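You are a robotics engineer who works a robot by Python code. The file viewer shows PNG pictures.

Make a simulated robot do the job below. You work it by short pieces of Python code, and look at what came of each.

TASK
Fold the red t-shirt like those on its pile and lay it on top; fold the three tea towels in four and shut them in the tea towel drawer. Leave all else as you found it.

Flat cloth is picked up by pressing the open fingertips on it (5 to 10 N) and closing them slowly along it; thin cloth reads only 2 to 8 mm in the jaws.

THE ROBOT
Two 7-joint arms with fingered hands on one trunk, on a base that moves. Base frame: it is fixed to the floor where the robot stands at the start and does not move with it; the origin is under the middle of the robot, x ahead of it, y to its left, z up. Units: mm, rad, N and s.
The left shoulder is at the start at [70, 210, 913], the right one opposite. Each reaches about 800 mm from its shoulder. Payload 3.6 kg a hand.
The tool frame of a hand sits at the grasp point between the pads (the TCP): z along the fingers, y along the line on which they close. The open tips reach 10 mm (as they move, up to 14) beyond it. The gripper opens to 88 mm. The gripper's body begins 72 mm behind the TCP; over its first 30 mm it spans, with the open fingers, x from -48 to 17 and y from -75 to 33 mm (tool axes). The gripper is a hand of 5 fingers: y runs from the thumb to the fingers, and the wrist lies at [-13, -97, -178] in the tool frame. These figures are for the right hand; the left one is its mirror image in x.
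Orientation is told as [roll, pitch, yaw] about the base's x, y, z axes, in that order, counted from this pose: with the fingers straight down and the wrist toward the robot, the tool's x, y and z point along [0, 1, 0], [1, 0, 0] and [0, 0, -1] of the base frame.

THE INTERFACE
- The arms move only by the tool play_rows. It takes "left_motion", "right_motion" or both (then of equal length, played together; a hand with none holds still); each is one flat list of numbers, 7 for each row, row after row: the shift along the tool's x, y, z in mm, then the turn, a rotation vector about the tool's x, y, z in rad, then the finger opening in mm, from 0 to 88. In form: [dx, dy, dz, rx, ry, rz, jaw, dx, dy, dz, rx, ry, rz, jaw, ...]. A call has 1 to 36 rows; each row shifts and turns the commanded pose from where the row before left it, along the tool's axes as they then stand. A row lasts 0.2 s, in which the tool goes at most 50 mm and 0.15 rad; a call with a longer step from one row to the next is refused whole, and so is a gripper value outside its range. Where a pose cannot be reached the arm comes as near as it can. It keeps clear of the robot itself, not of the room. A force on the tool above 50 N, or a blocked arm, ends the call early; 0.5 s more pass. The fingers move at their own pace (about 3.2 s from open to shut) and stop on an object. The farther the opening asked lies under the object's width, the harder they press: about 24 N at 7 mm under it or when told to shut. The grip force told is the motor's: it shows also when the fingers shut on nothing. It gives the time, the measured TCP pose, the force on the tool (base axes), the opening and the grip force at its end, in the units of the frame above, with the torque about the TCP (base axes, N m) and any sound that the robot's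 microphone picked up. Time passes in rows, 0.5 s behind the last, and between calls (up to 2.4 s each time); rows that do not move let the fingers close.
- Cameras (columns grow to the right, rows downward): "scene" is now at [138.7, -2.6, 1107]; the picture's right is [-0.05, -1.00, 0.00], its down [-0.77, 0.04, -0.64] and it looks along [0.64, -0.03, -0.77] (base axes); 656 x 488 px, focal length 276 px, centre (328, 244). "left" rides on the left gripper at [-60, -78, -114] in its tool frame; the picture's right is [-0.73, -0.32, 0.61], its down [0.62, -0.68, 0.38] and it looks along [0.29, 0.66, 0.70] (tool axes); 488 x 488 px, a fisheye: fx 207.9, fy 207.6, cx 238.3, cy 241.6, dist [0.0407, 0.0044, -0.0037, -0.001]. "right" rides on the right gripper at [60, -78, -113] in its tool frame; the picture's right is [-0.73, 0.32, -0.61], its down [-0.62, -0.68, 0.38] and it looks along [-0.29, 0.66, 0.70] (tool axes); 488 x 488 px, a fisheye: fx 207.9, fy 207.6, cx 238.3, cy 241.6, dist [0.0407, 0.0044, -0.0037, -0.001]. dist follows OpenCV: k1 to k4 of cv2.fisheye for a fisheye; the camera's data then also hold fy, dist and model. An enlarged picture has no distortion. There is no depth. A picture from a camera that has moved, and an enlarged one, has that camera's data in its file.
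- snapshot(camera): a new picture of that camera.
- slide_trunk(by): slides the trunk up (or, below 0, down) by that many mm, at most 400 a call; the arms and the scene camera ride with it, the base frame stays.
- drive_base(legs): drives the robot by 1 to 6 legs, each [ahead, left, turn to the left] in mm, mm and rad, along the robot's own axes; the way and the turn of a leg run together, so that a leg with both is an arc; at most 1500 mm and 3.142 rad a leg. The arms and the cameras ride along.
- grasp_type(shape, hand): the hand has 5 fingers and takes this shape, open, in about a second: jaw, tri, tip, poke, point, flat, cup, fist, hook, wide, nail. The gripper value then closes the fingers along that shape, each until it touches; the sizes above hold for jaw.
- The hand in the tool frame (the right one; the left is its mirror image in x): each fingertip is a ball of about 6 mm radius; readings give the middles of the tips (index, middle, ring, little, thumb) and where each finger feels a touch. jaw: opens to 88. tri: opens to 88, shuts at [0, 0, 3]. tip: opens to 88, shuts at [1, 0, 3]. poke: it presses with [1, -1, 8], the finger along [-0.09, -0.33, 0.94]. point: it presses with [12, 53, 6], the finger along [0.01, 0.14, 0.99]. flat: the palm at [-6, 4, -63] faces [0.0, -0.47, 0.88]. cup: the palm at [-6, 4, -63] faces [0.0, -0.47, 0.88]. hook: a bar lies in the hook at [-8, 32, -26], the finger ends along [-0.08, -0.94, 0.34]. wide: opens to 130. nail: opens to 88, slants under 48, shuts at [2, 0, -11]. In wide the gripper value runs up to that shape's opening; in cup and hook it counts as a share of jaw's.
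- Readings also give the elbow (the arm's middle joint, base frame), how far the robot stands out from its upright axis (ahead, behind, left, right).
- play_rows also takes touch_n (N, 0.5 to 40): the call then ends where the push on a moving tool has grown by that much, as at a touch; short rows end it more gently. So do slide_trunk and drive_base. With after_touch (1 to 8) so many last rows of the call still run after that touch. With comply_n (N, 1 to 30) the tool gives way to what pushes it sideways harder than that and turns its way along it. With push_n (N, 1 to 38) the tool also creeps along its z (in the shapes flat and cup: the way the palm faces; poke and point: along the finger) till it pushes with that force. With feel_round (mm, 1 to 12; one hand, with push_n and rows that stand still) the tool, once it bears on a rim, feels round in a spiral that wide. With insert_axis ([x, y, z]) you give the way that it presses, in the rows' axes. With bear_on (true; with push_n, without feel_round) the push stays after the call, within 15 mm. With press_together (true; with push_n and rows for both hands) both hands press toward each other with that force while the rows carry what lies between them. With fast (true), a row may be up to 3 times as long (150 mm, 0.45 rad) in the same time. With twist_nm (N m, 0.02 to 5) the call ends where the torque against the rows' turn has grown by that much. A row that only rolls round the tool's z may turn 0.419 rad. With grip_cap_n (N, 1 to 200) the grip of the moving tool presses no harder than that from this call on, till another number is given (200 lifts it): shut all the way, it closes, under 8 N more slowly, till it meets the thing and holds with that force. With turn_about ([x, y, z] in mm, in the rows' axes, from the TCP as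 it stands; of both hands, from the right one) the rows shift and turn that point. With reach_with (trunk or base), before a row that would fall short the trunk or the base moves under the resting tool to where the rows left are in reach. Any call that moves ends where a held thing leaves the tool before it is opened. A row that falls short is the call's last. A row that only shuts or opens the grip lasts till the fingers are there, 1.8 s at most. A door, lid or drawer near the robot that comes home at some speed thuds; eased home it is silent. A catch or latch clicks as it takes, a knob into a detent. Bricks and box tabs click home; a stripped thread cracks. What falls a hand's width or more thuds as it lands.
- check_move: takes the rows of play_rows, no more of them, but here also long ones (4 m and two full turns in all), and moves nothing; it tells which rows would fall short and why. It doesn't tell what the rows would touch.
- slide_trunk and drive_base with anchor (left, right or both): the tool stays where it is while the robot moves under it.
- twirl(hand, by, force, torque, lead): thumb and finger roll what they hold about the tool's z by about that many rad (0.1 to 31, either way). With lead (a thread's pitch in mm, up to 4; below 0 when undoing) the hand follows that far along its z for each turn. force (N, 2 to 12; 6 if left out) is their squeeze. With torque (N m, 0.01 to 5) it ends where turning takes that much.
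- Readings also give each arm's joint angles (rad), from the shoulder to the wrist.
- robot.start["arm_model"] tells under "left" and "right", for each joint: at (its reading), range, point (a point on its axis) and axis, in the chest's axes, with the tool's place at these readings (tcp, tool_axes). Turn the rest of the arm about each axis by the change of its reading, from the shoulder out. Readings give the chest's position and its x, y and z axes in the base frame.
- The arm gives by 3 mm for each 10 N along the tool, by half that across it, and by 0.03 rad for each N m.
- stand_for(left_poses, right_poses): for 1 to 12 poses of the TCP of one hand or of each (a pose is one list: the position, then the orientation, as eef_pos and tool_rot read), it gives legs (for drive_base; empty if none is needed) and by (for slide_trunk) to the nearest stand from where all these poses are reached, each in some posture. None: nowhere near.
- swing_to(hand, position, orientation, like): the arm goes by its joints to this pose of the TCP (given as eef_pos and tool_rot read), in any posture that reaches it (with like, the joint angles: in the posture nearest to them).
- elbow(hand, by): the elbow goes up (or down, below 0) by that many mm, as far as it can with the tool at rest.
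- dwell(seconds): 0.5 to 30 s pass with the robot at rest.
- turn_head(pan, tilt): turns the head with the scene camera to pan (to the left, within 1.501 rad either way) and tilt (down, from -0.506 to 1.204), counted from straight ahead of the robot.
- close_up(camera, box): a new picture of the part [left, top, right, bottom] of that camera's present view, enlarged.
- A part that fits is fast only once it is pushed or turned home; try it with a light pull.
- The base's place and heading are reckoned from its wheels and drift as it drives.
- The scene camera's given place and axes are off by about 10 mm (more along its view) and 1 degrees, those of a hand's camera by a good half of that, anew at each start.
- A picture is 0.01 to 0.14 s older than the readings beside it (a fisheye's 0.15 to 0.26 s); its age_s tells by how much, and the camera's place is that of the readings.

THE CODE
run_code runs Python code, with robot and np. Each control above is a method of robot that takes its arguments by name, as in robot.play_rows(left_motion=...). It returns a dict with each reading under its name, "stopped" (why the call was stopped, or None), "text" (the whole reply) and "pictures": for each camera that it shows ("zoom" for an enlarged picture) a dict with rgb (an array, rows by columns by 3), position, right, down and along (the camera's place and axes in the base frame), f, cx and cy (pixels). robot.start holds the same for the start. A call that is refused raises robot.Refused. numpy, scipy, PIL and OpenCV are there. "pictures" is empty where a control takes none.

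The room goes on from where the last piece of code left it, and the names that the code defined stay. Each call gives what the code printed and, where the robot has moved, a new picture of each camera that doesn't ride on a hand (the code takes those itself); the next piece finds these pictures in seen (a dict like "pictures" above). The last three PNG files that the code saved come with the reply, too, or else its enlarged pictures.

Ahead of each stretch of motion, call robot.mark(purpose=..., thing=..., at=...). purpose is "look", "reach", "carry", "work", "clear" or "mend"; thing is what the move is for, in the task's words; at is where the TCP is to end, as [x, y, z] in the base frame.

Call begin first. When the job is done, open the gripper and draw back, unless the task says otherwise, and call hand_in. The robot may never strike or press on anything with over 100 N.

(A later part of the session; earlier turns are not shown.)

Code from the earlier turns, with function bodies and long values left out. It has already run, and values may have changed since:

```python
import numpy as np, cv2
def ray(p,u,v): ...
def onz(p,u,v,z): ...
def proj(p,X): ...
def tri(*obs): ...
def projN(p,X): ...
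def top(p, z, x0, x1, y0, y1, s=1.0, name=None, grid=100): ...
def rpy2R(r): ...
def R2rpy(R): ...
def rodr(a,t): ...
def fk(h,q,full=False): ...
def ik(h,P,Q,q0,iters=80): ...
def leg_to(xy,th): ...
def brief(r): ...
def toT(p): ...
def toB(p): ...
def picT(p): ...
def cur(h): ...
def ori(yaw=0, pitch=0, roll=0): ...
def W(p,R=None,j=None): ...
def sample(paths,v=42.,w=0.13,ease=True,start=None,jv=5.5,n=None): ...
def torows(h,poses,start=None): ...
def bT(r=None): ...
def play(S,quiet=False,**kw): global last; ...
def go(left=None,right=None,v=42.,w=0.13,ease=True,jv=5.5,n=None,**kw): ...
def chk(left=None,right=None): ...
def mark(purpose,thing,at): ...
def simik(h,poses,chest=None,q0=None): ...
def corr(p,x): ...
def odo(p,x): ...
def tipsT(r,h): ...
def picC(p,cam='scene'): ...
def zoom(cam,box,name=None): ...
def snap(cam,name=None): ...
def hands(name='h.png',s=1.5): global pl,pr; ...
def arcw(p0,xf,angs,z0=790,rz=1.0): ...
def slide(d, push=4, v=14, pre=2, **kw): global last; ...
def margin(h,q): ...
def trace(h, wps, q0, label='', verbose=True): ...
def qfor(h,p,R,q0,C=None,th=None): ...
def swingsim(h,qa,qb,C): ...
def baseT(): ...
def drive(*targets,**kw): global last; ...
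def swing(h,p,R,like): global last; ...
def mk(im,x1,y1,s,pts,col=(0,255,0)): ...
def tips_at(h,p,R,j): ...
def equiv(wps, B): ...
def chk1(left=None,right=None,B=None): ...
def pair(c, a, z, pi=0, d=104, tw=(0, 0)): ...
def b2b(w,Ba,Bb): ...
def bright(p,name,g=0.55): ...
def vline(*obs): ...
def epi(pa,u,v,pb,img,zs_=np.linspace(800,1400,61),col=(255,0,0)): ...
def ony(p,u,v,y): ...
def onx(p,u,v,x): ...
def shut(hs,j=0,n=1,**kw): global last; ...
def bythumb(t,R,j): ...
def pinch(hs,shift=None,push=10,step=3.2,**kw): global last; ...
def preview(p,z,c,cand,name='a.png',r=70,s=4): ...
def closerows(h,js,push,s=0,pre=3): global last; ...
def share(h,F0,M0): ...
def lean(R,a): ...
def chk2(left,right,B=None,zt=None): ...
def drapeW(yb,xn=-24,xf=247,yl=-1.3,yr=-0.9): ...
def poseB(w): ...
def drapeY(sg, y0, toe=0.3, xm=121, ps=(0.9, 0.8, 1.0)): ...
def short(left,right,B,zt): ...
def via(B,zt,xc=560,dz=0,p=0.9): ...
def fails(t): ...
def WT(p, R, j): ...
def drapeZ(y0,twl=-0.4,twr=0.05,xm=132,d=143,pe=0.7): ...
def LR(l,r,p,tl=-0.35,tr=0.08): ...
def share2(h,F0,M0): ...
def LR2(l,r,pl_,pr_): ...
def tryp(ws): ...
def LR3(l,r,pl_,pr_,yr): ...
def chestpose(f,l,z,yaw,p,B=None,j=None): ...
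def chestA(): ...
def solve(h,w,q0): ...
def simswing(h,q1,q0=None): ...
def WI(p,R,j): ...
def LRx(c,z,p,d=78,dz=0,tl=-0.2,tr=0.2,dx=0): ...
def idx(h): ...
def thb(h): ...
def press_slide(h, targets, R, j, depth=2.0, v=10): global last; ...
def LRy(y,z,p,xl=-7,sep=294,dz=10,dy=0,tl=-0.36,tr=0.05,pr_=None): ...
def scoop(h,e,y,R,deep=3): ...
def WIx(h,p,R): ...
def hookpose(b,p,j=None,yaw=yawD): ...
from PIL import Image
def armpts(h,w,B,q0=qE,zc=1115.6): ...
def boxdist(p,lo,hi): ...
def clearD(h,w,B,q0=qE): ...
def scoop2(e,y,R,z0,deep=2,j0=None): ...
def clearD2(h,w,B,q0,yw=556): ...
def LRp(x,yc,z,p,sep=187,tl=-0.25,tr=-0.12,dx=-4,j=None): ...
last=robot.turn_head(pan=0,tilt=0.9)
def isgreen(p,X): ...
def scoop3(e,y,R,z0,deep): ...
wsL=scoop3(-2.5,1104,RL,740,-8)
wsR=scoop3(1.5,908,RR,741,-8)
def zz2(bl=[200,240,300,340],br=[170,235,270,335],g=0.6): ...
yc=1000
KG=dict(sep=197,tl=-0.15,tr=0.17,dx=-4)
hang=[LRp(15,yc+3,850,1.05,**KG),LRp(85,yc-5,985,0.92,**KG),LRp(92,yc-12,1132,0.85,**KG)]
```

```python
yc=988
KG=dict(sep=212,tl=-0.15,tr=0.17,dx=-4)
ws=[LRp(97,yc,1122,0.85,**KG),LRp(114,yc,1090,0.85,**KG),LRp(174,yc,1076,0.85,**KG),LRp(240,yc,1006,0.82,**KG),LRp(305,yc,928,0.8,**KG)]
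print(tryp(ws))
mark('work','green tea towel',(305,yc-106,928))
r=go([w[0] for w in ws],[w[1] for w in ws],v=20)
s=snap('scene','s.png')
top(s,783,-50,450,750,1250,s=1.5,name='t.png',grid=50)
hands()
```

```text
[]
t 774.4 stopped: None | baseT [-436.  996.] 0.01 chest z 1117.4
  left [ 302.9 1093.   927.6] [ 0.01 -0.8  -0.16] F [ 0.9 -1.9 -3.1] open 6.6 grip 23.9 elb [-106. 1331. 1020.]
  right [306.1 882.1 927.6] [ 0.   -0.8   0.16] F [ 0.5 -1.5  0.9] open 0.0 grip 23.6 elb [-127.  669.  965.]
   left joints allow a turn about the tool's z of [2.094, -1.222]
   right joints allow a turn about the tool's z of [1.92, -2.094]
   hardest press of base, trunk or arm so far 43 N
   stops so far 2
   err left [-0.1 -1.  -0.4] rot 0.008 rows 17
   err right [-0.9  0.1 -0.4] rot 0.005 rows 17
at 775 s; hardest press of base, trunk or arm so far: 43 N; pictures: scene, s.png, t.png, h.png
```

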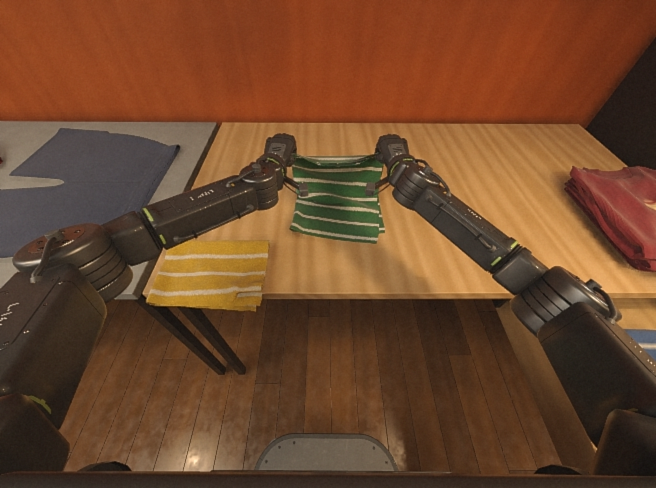

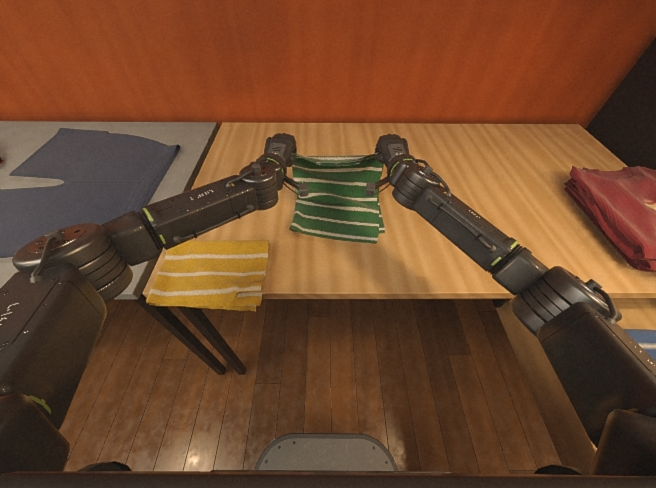

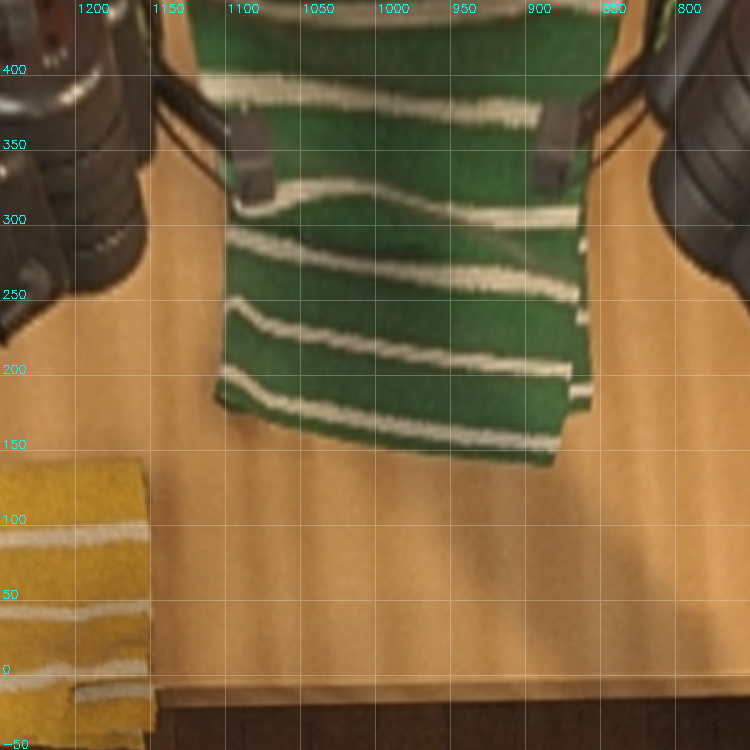

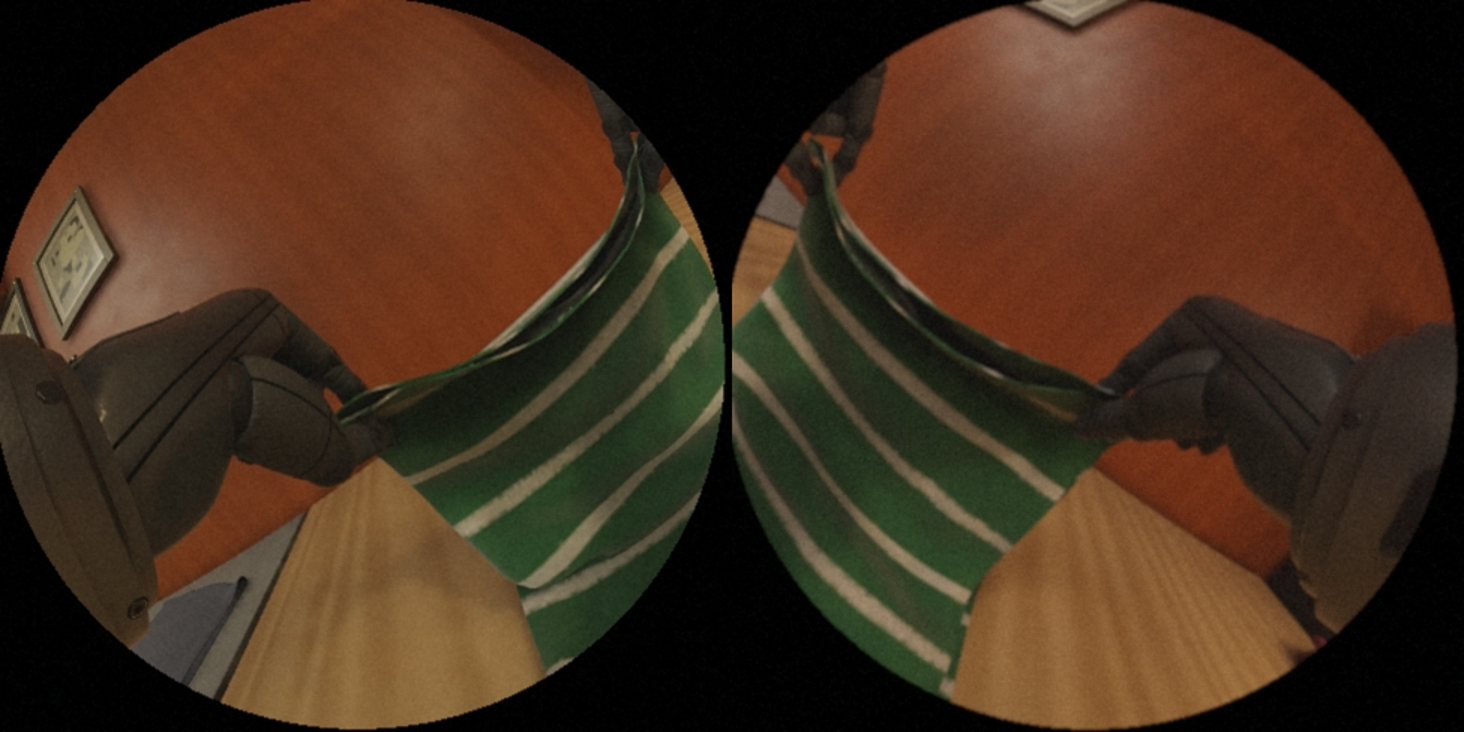

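```python
zS=zoom('scene',[280,140,410,250],'z1.png')
a2=zoom('right',[150,235,270,355]); a3=zoom('right',[110,340,230,460])
im=np.hstack([a2['rgb'],a3['rgb']]); im=np.clip((im/255.)**0.6*255,0,255).astype(np.uint8)
Image.fromarray(im).resize((1464,732),Image.BICUBIC).save('hz.png')
Image.fromarray(np.clip((zS['rgb']/255.)**0.7*255,0,255).astype(np.uint8)).save('z1.png')
a4=zoom('left',[380,90,480,190]); Image.fromarray(np.clip((a4['rgb']/255.)**0.55*255,0,255).astype(np.uint8)).resize((732,732),Image.BICUBIC).save('z2.png')
```

```text
at 775 s; hardest press of base, trunk or arm so far: 43 N; pictures: hz.png, z1.png, z2.png
```

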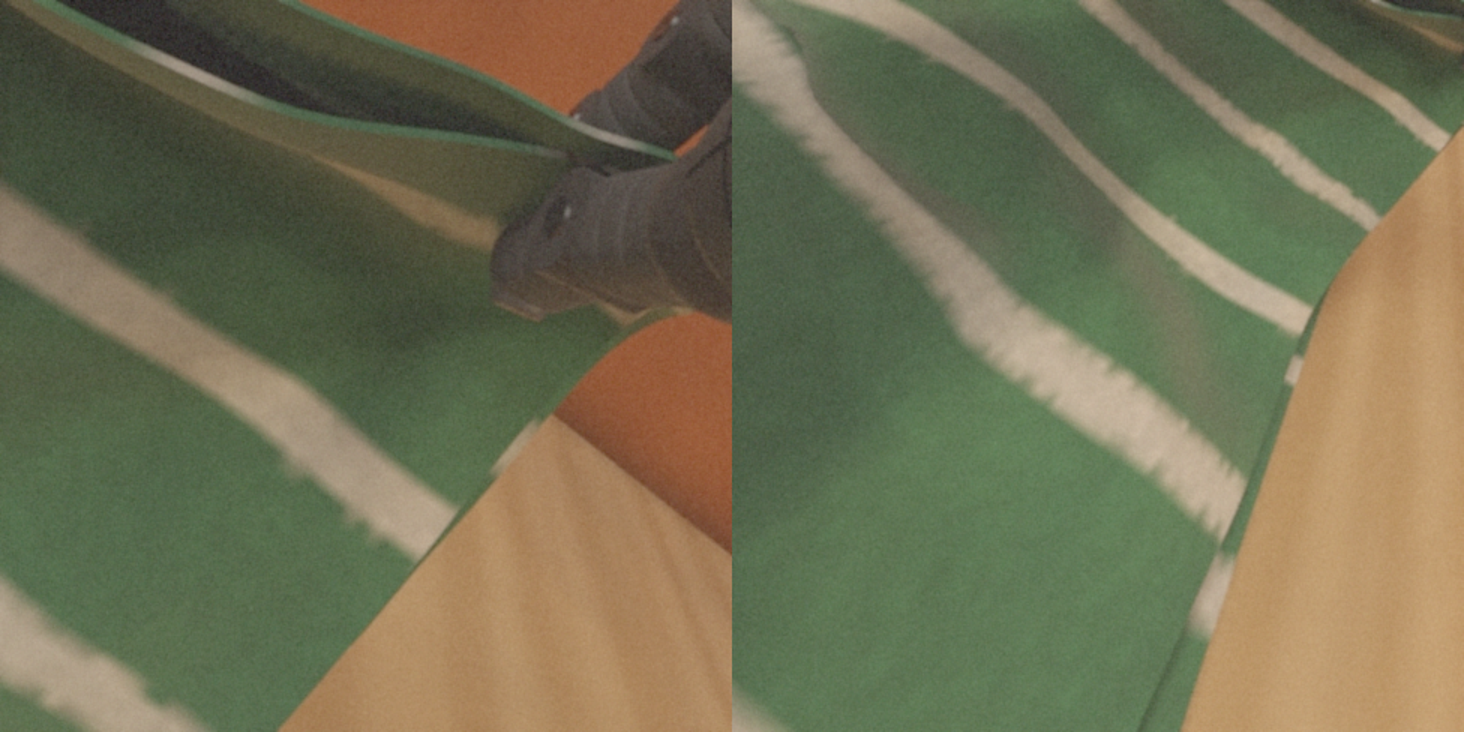

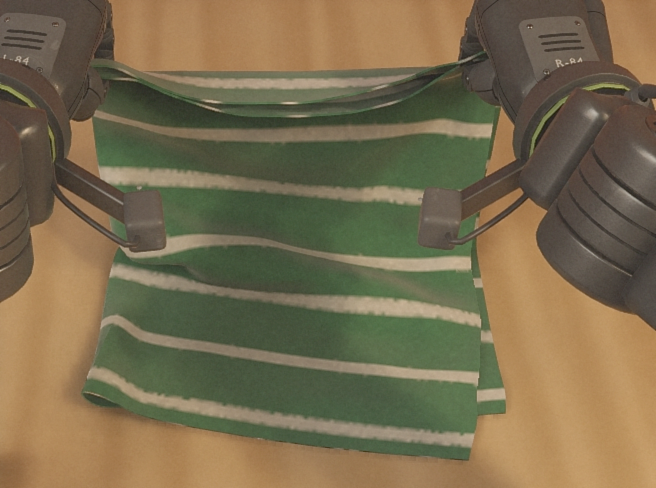

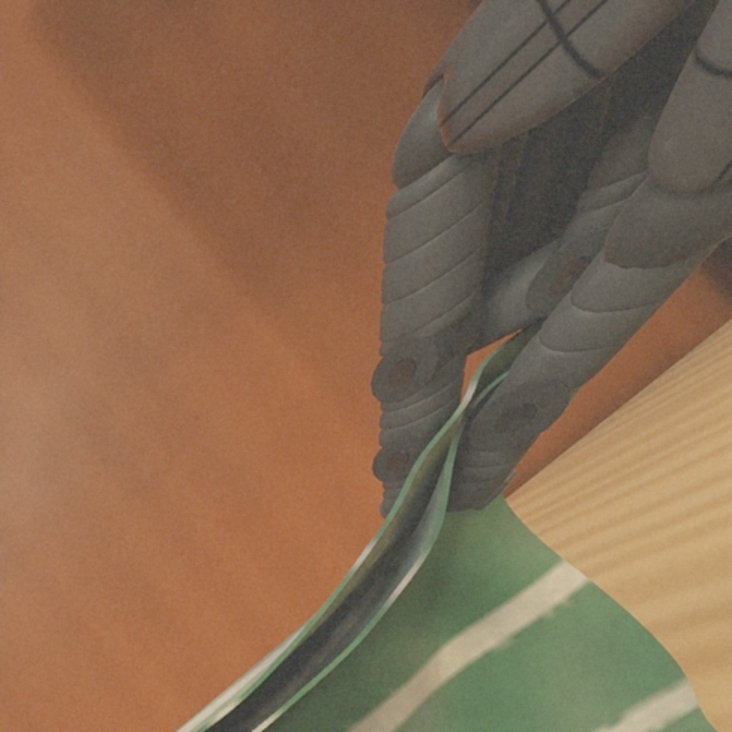

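```python
for p in (0.3,0.45,0.6):
    ws=[LRp(225,yc,1025,0.8,**KG),LRp(110,yc,1112,0.7,**KG),LRp(-10,yc,1115,p,**KG),LRp(-42,yc,1085,p,**KG),LRp(-42,yc,1035,p,**KG),LRp(30,yc,1025,0.6,**KG),LRp(100,yc,985,0.75,**KG),LRp(150,yc,925,0.8,**KG)]
    print(p,tryp(ws))
B=baseT()
for h,i in (('left',0),('right',1)):
    q0=last[h+'_joint angles']
    for w in ws:
        q,e,f,C,A=armpts(h,w[i],B,q0); q0=q
        P=[C+A@p for p in f[2]]
        print(h,np.round(q,2),round(e,1),'elb',np.round(P[3]),'wrist',np.round(P[5]))
```

```text
0.3 ['l:4, 5, 6, 7 row 4: joint 4, 6 at its end (1 is at the sho', 'r:4, 5, 6, 7 row 4: joint 4, 6 at its end (1 is at the sho']
0.45 ['l:4, 5, 6, 7 row 4: joint 4, 6 at its end (1 is at the sho', 'r:3, 4, 5, 6, 7 row 3: joint 4, 6 at its end (1 is at the sho']
0.6 ['l:3, 4, 5, 6 row 3: joint 4, 6 at its end (1 is at the sho', 'r:3, 4, 5, 6 row 3: joint 4, 6 at its end (1 is at the sho']
left [ 1.35  0.7  -1.41  1.84  0.04 -0.98  1.41] 0.1 elb [-123. 1384. 1066.] wrist [  32. 1136. 1079.]
left [ 1.56  0.82 -1.31  2.26  0.45 -1.35  1.31] 0.3 elb [-141. 1413. 1123.] wrist [ -77. 1135. 1186.]
left [ 2.27  0.82 -1.76  2.48  0.95 -1.38  1.64] 26.3 elb [-191. 1412. 1261.] wrist [-164. 1122. 1231.]
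left [ 2.37  0.71 -1.85  2.48  1.06 -1.38  1.74] 55.6 elb [-190. 1386. 1290.] wrist [-171. 1101. 1226.]
left [ 2.32  0.58 -2.03  2.48  0.9  -1.38  1.93] 68.3 elb [-163. 1352. 1292.] wrist [-158. 1085. 1172.]
left [ 2.27  0.67 -2.26  2.48  0.44 -1.26  2.03] 15.3 elb [-165. 1380. 1267.] wrist [-133. 1127. 1124.]
left [ 2.04  0.63 -2.35  2.31  0.01 -1.31  2.16] 0.0 elb [-130. 1372. 1216.] wrist [ -90. 1135. 1049.]
left [ 1.84  0.55 -2.38  2.05 -0.19 -1.27  2.26] 0.0 elb [-102. 1351. 1168.] wrist [ -43. 1136.  979.]
right [ 1.02  0.67 -0.97  1.85  0.06 -0.94  1.05] 0.2 elb [-136.  616.  996.] wrist [  37.  836. 1080.]
right [ 1.26  0.81 -0.96  2.27  0.43 -1.38  1.07] 0.1 elb [-140.  581. 1063.] wrist [ -72.  838. 1186.]
right [ 2.16  0.93 -1.65  2.48  0.96 -1.38  1.51] 29.7 elb [-190.  558. 1229.] wrist [-156.  848. 1235.]
right [ 2.26  0.86 -1.75  2.48  1.06 -1.38  1.57] 59.8 elb [-188.  573. 1253.] wrist [-159.  864. 1232.]
right [ 2.16  0.78 -1.88  2.48  0.89 -1.38  1.69] 73.6 elb [-161.  589. 1240.] wrist [-142.  875. 1181.]
right [ 2.05  0.89 -2.04  2.48  0.43 -1.27  1.76] 19.1 elb [-167.  565. 1203.] wrist [-123.  844. 1126.]
right [ 1.83  0.85 -2.12  2.32 -0.05 -1.24  1.91] 0.1 elb [-146.  572. 1158.] wrist [ -85.  837. 1049.]
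right [ 1.65  0.76 -2.15  2.06 -0.28 -1.16  2.04] 0.0 elb [-123.  594. 1120.] wrist [-38. 837. 979.]
at 775 s; hardest press of base, trunk or arm so far: 43 N; pictures: scene
```

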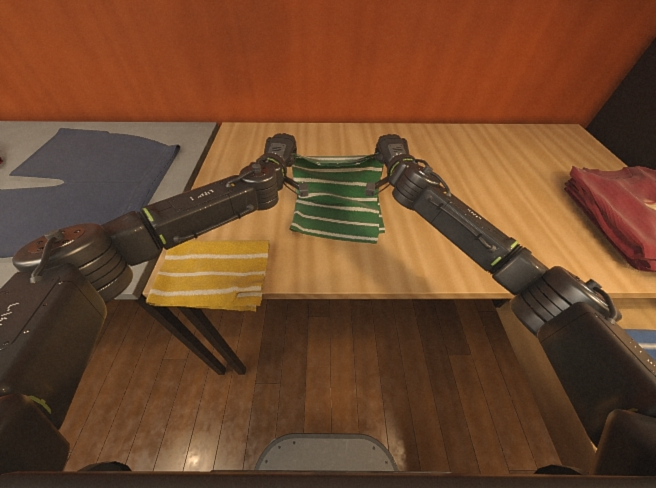

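```python
ws=[LRp(228,yc,1022,0.82,**KG),LRp(150,yc,1100,0.85,**KG),LRp(97,yc,1124,0.85,**KG)]
mark('mend','green tea towel',(-40,yc-106,1040))
r=go([w[0] for w in ws],[w[1] for w in ws],v=28,quiet=True)
assert last['stopped'] is None
b=baseT()
r=drive((b[0]-138,b[1]-1,b[2]))
x0=cur('right')[0][0]-2
ws=[LRp(x0,yc,1036,0.85,**KG)]
print(tryp(ws))
r=go([w[0] for w in ws],[w[1] for w in ws],v=22)
s=snap('scene','s.png')
zS=zoom('scene',[250,110,430,300],'z1.png')
hands()
```

```text
t 779.8 stopped: None | baseT [-577.  997.] 0.012 chest z 1116.8
  left [ -38.9 1094.5 1125. ] [-0.   -0.84 -0.14] F [ 0.6 -2.6 -3.1] open 6.6 grip 24.3 elb [-283. 1419. 1114.]
  right [ -35.2  882.8 1122.7] [-0.   -0.85  0.18] F [ 0.3 -1.1  0.4] open 0.0 grip 23.8 elb [-287.  581. 1038.]
   hardest press of base, trunk or arm so far 43 N
   stops so far 2
[]
t 781.8 stopped: None | baseT [-577.  997.] 0.012 chest z 1117.3
  left [ -40.3 1094.  1036.2] [-0.   -0.85 -0.14] F [ 0.7 -2.3 -3.1] open 6.6 grip 23.8 elb [-293. 1422. 1066.]
  right [ -36.1  882.5 1036.5] [-0.   -0.85  0.18] F [ 0.8 -1.2  0.6] open 0.0 grip 23.8 elb [-319.  572.  992.]
   left joints allow a turn about the tool's z of [1.396, 0.0]
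   right joints allow a turn about the tool's z of [0.175, -5.236]
   hardest press of base, trunk or arm so far 43 N
   stops so far 2
   err left [-1.1 -0.   0.2] rot 0.004 rows 6
   err right [-0.9  0.5  0.5] rot 0.006 rows 6
at 783 s; hardest press of base, trunk or arm so far: 43 N; pictures: scene, s.png, z1.png, h.png
```

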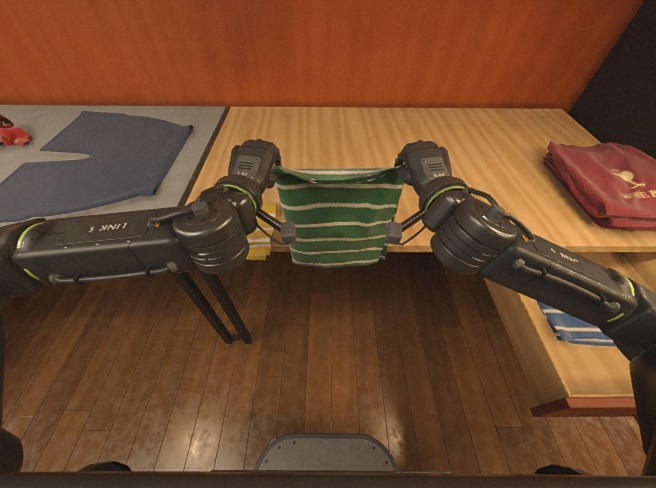

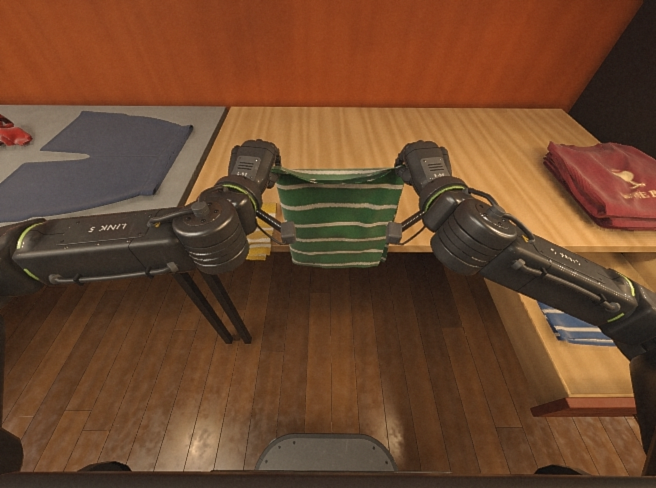

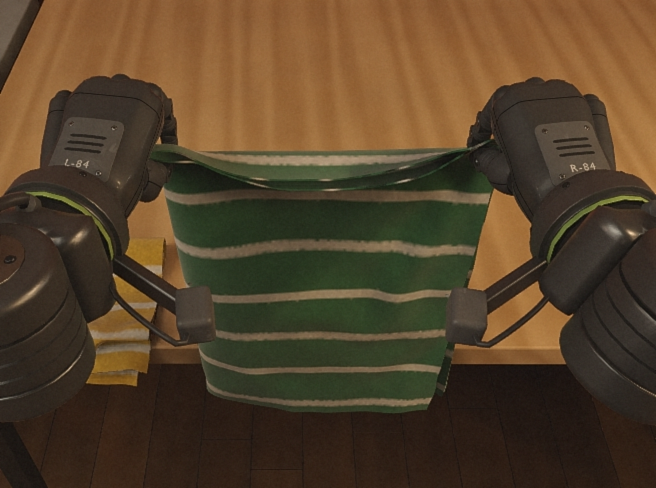

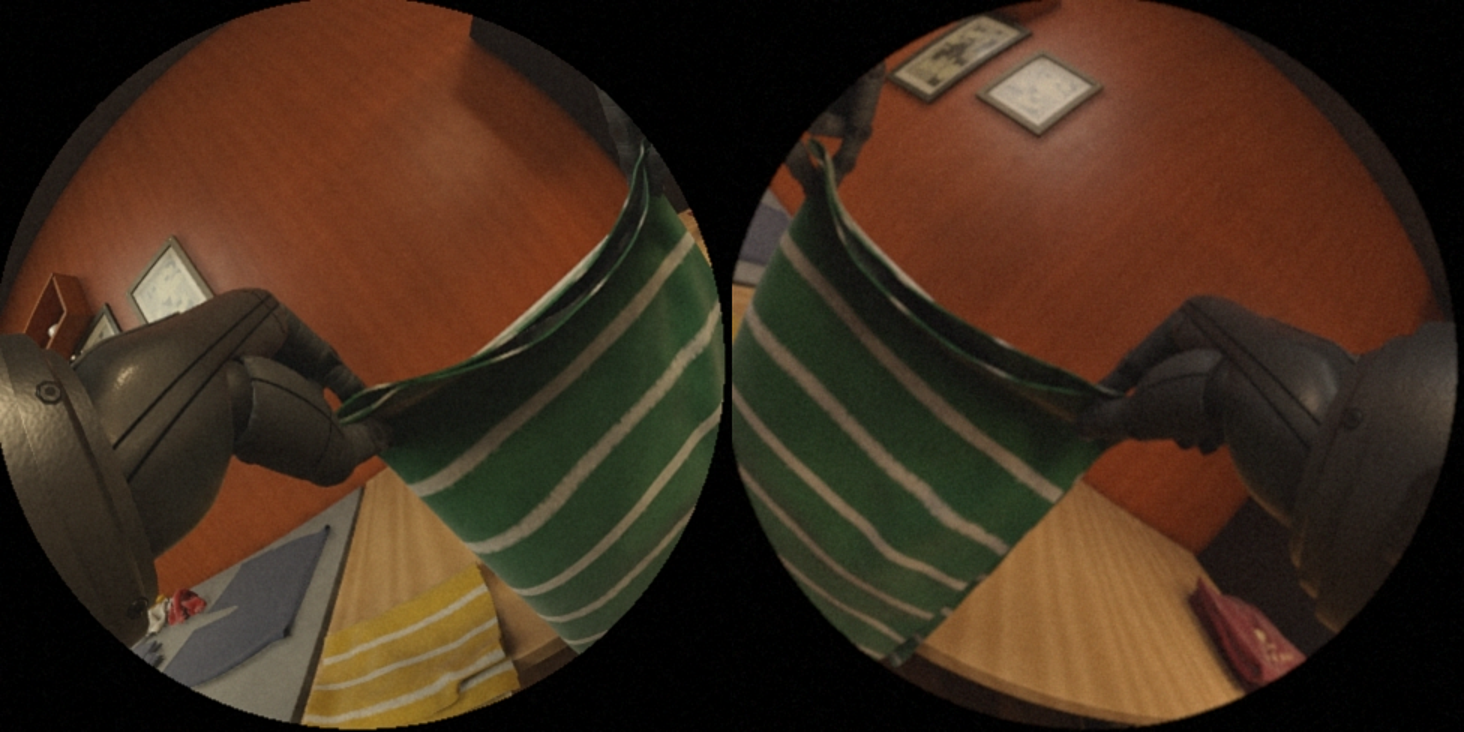

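```python
ws=[LRp(0,yc,1022,0.85,**KG),LRp(50,yc,1008,0.85,**KG),LRp(100,yc,968,0.82,**KG),LRp(140,yc,928,0.8,**KG)]
print(tryp(ws))
mark('work','green tea towel',(140,yc-106,928))
r=go([w[0] for w in ws],[w[1] for w in ws],v=16)
s=snap('scene','s.png')
zS=zoom('scene',[260,150,420,270],'z1.png')
hands()
```

```text
[]
t 787.1 stopped: None | baseT [-577.  997.] 0.012 chest z 1116.8
  left [ 138.  1093.6  927.7] [ 0.01 -0.8  -0.16] F [ 0.4 -1.7 -3.4] open 6.6 grip 24.1 elb [-250. 1351. 1027.]
  right [141.4 881.9 927.2] [ 0.01 -0.8   0.16] F [ 0.4 -0.6  0.7] open 0.0 grip 23.9 elb [-273.  646.  965.]
   left joints allow a turn about the tool's z of [5.76, -1.571]
   right joints allow a turn about the tool's z of [1.571, -5.76]
   hardest press of base, trunk or arm so far 43 N
   stops so far 2
   err left [ 0.  -0.4 -0.3] rot 0.009 rows 15
   err right [-0.6 -0.1 -0.8] rot 0.008 rows 15
at 787 s; hardest press of base, trunk or arm so far: 43 N; pictures: scene, s.png, z1.png, h.png
```

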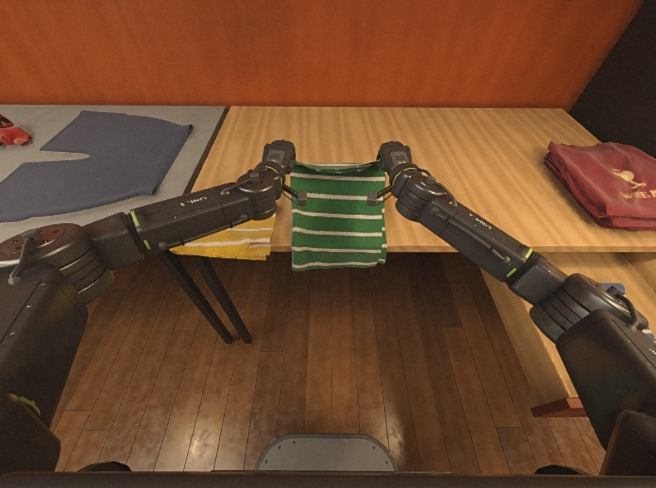

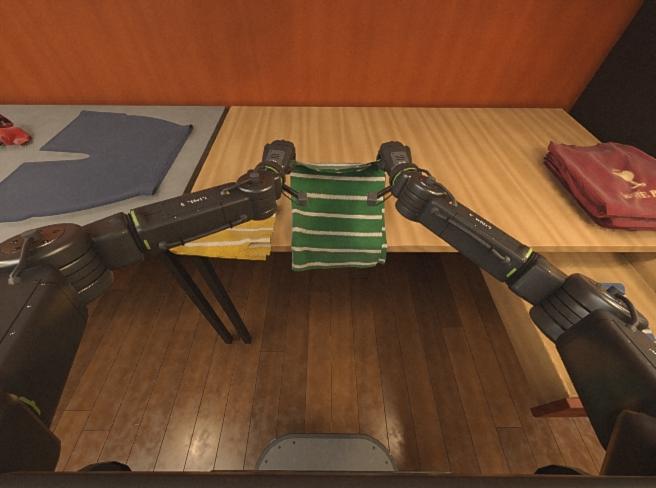

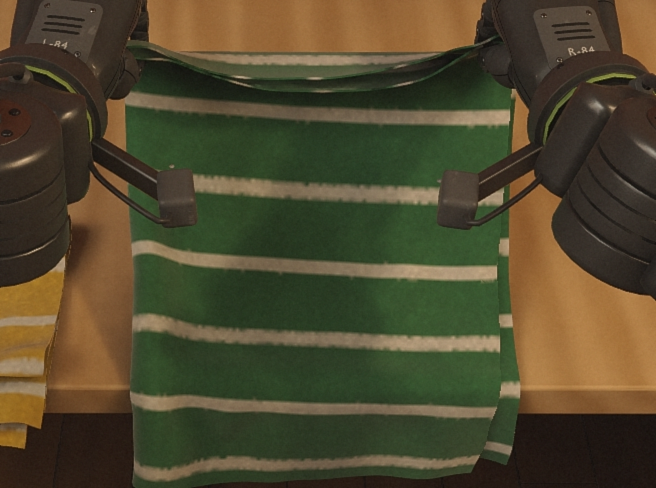

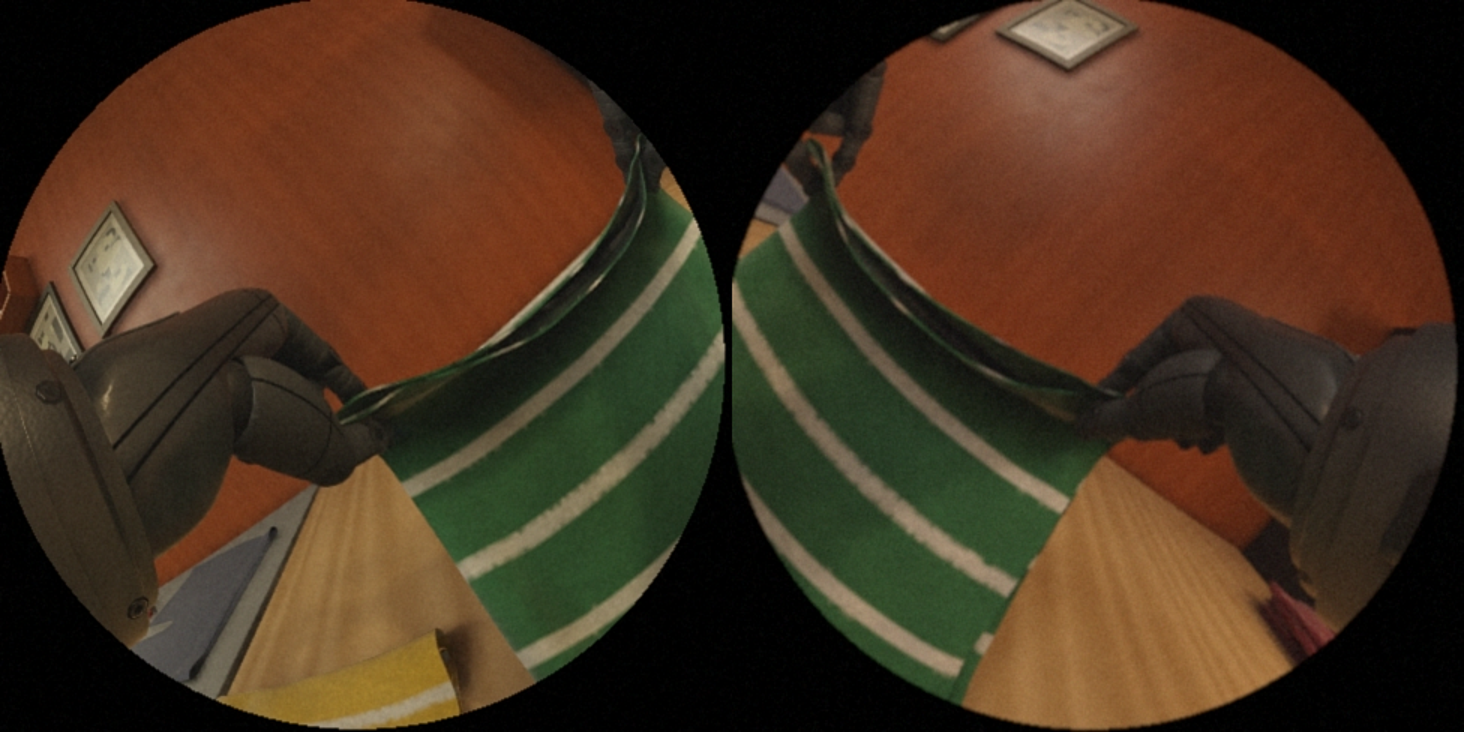

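```python
ws=[LRp(176,yc,926,0.8,**KG)]
mark('work','green tea towel',(176,yc-106,926))
r=go([w[0] for w in ws],[w[1] for w in ws],v=12)
s=snap('scene','s.png')
zS=zoom('scene',[260,150,420,270],'z1.png')
top(s,785,-100,300,800,1250,s=1.8,name='t.png',grid=50)
```

```text
t 788.6 stopped: None | baseT [-577.  997.] 0.012 chest z 1116.8
  left [ 174.2 1093.9  926.1] [-0.   -0.8  -0.15] F [-0.  -2.5 -3.4] open 6.6 grip 24.5 elb [-238. 1327. 1026.]
  right [178.5 881.8 925.7] [ 0.   -0.8   0.17] F [ 0.3 -0.6  0.6] open 0.0 grip 23.7 elb [-255.  669.  974.]
   left joints allow a turn about the tool's z of [1.92, -2.094]
   right joints allow a turn about the tool's z of [2.269, -1.92]
   hardest press of base, trunk or arm so far 43 N
   stops so far 2
   err left [ 0.2 -0.1  0.1] rot 0.007 rows 5
   err right [ 0.5 -0.2 -0.3] rot 0.002 rows 5
at 789 s; hardest press of base, trunk or arm so far: 43 N; pictures: scene, s.png, z1.png, t.png
```

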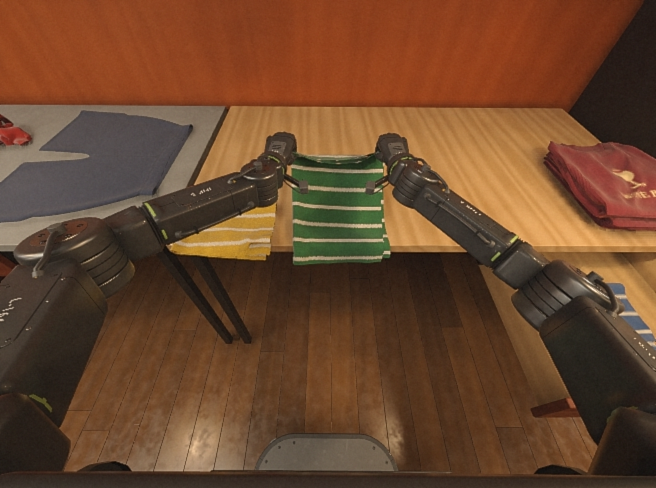

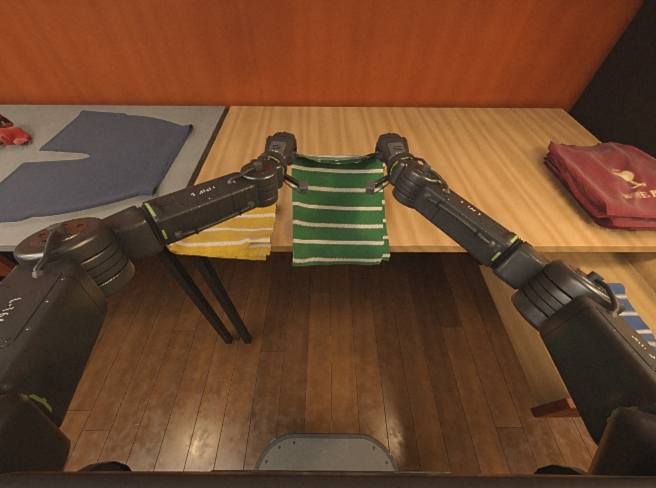

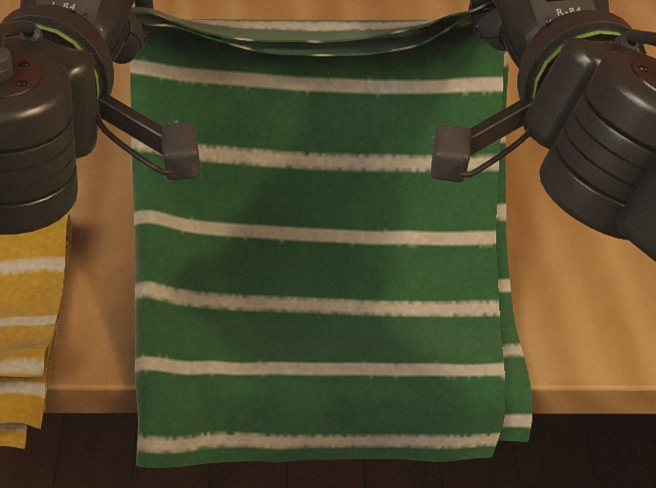

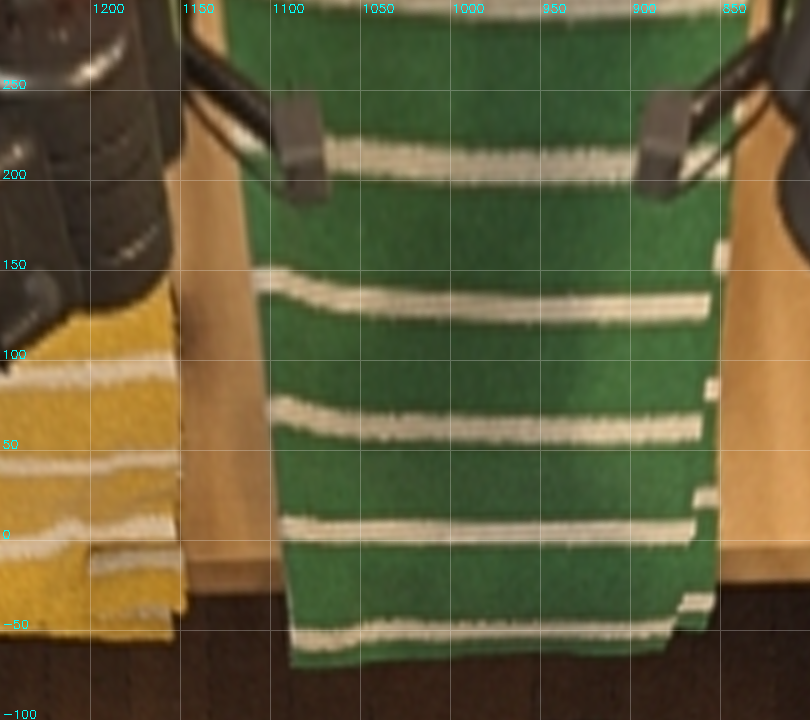

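```python
ws=[LRp(199,yc,926,0.8,**{**KG,'dx':0})]
mark('work','green tea towel',(20,yc-106,840))
r=go([w[0] for w in ws],[w[1] for w in ws],v=12,quiet=True)
yc=984
ws=[LRp(140,yc+2,915,0.8,**KG),LRp(80,yc,895,0.82,**KG),LRp(25,yc,843,0.88,**KG)]
print(tryp(ws))
r=go([w[0] for w in ws],[w[1] for w in ws],v=20)
s=snap('scene','s.png')
zS=zoom('scene',[260,170,420,290],'z1.png')
top(s,785,-100,300,800,1250,s=1.8,name='t.png',grid=50)
hands()
```

```text
[]
t 793.4 stopped: None | baseT [-577.  997.] 0.012 chest z 1117.0
  left [  23.  1090.2  842.9] [-0.01 -0.88 -0.14] F [ 0.5 -3.1 -3.6] open 6.6 grip 23.9 elb [-305. 1381.  964.]
  right [ 26.6 877.4 843.1] [-0.01 -0.88  0.18] F [ 0.5 -0.7  0.6] open 0.0 grip 23.7 elb [-365.  614.  901.]
   left joints allow a turn about the tool's z of [4.887, -1.396]
   right joints allow a turn about the tool's z of [1.571, -4.887]
   hardest press of base, trunk or arm so far 43 N
   stops so far 2
   err left [ 0.   0.2 -0.1] rot 0.006 rows 12
   err right [-0.4 -0.6  0.1] rot 0.007 rows 12
at 793 s; hardest press of base, trunk or arm so far: 43 N; pictures: scene, z1.png, t.png, h.png
```

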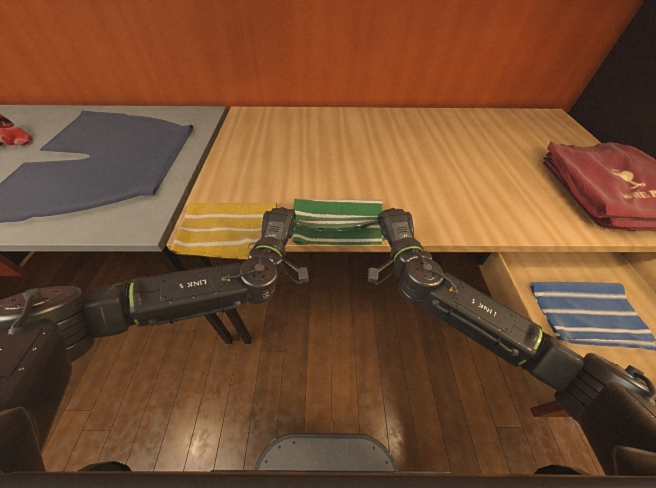

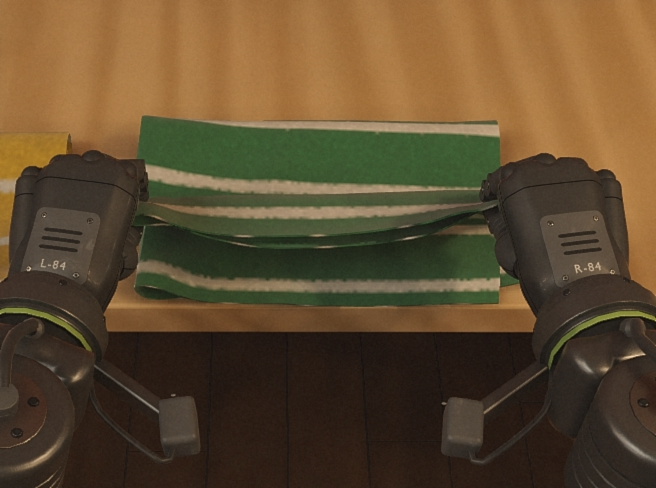

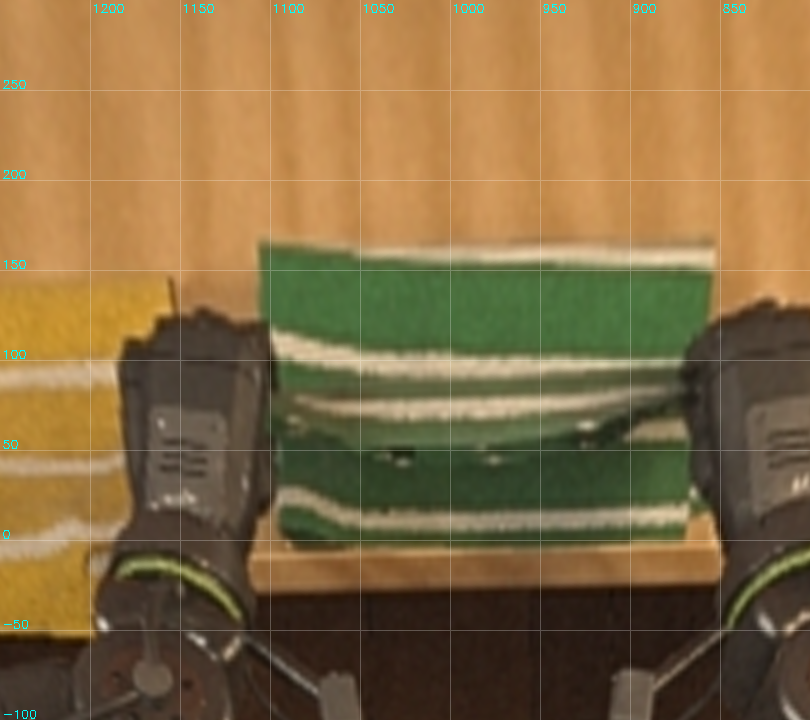

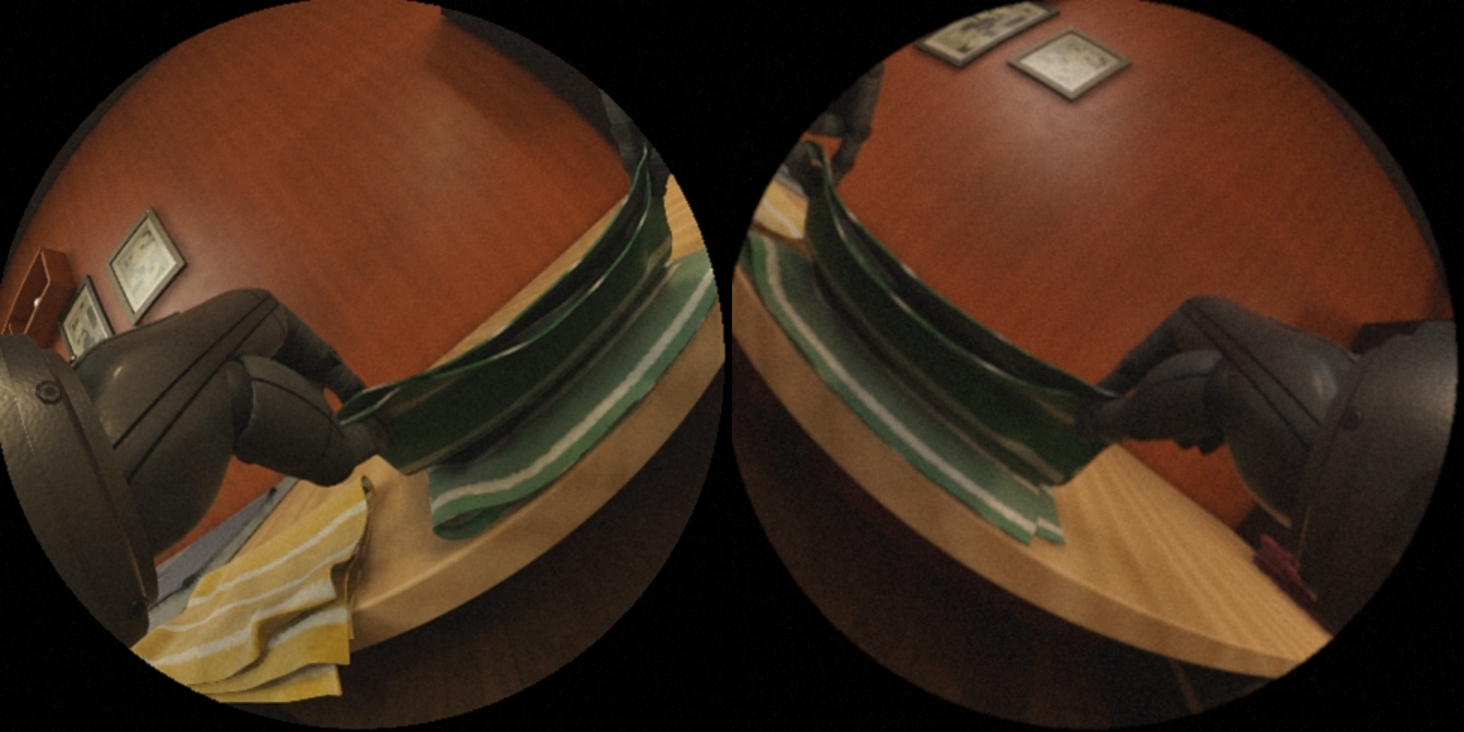

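```python
for u,v in [(200,290),(320,285),(480,286),(320,303),(490,303),(515,286),(150,296)]: print(np.round(onz(zS,u,v,785)))
print(np.round(onz(zS,320,188,792)),np.round(onz(zS,440,128,800)),'edge',np.round(onz(zS,550,308,780)),np.round(onz(zS,120,307,780)))
ws=[LRp(75,yc,885,0.82,**KG),LRp(135,yc,912,0.8,**KG),LRp(85,yc,878,0.8,**KG),LRp(45,yc,835,0.82,**KG),LRp(27,yc,808,0.85,**KG)]
mark('work','green tea towel',(27,yc-106,808))
r=go([w[0] for w in ws],[w[1] for w in ws],v=18)
s=snap('scene','s.png')
zS=zoom('scene',[260,170,420,290],'z1.png')
hands()
```

```text
[   4. 1054.  785.]
[ 10. 979. 785.]
[ 12. 879. 785.]
[ -4. 979. 785.]
[ -2. 874. 785.]
[ 12. 857. 785.]
[  -1. 1085.  785.]
[ 88. 979. 792.] [140. 896. 800.] edge [ -1. 836. 780.] [  -7. 1103.  780.]
t 797.5 stopped: None | baseT [-577.  997.] 0.012 chest z 1116.7
  left [  25.1 1089.5  808.5] [ 0.   -0.85 -0.15] F [ 0.9 -2.5 -3.3] open 6.6 grip 24.1 elb [-308. 1372.  949.]
  right [ 29.3 877.8 808.6] [-0.   -0.85  0.17] F [ 0.7 -1.1  1.1] open 0.0 grip 23.4 elb [-370.  626.  890.]
   left joints allow a turn about the tool's z of [4.887, -1.396]
   right joints allow a turn about the tool's z of [1.571, -4.887]
   hardest press of base, trunk or arm so far 43 N
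   stops so far 2
   err left [ 0.1 -0.5  0.5] rot 0.001 rows 17
   err right [ 0.3 -0.2  0.6] rot 0.003 rows 17
at 798 s; hardest press of base, trunk or arm so far: 43 N; pictures: scene, s.png, z1.png, h.png
```

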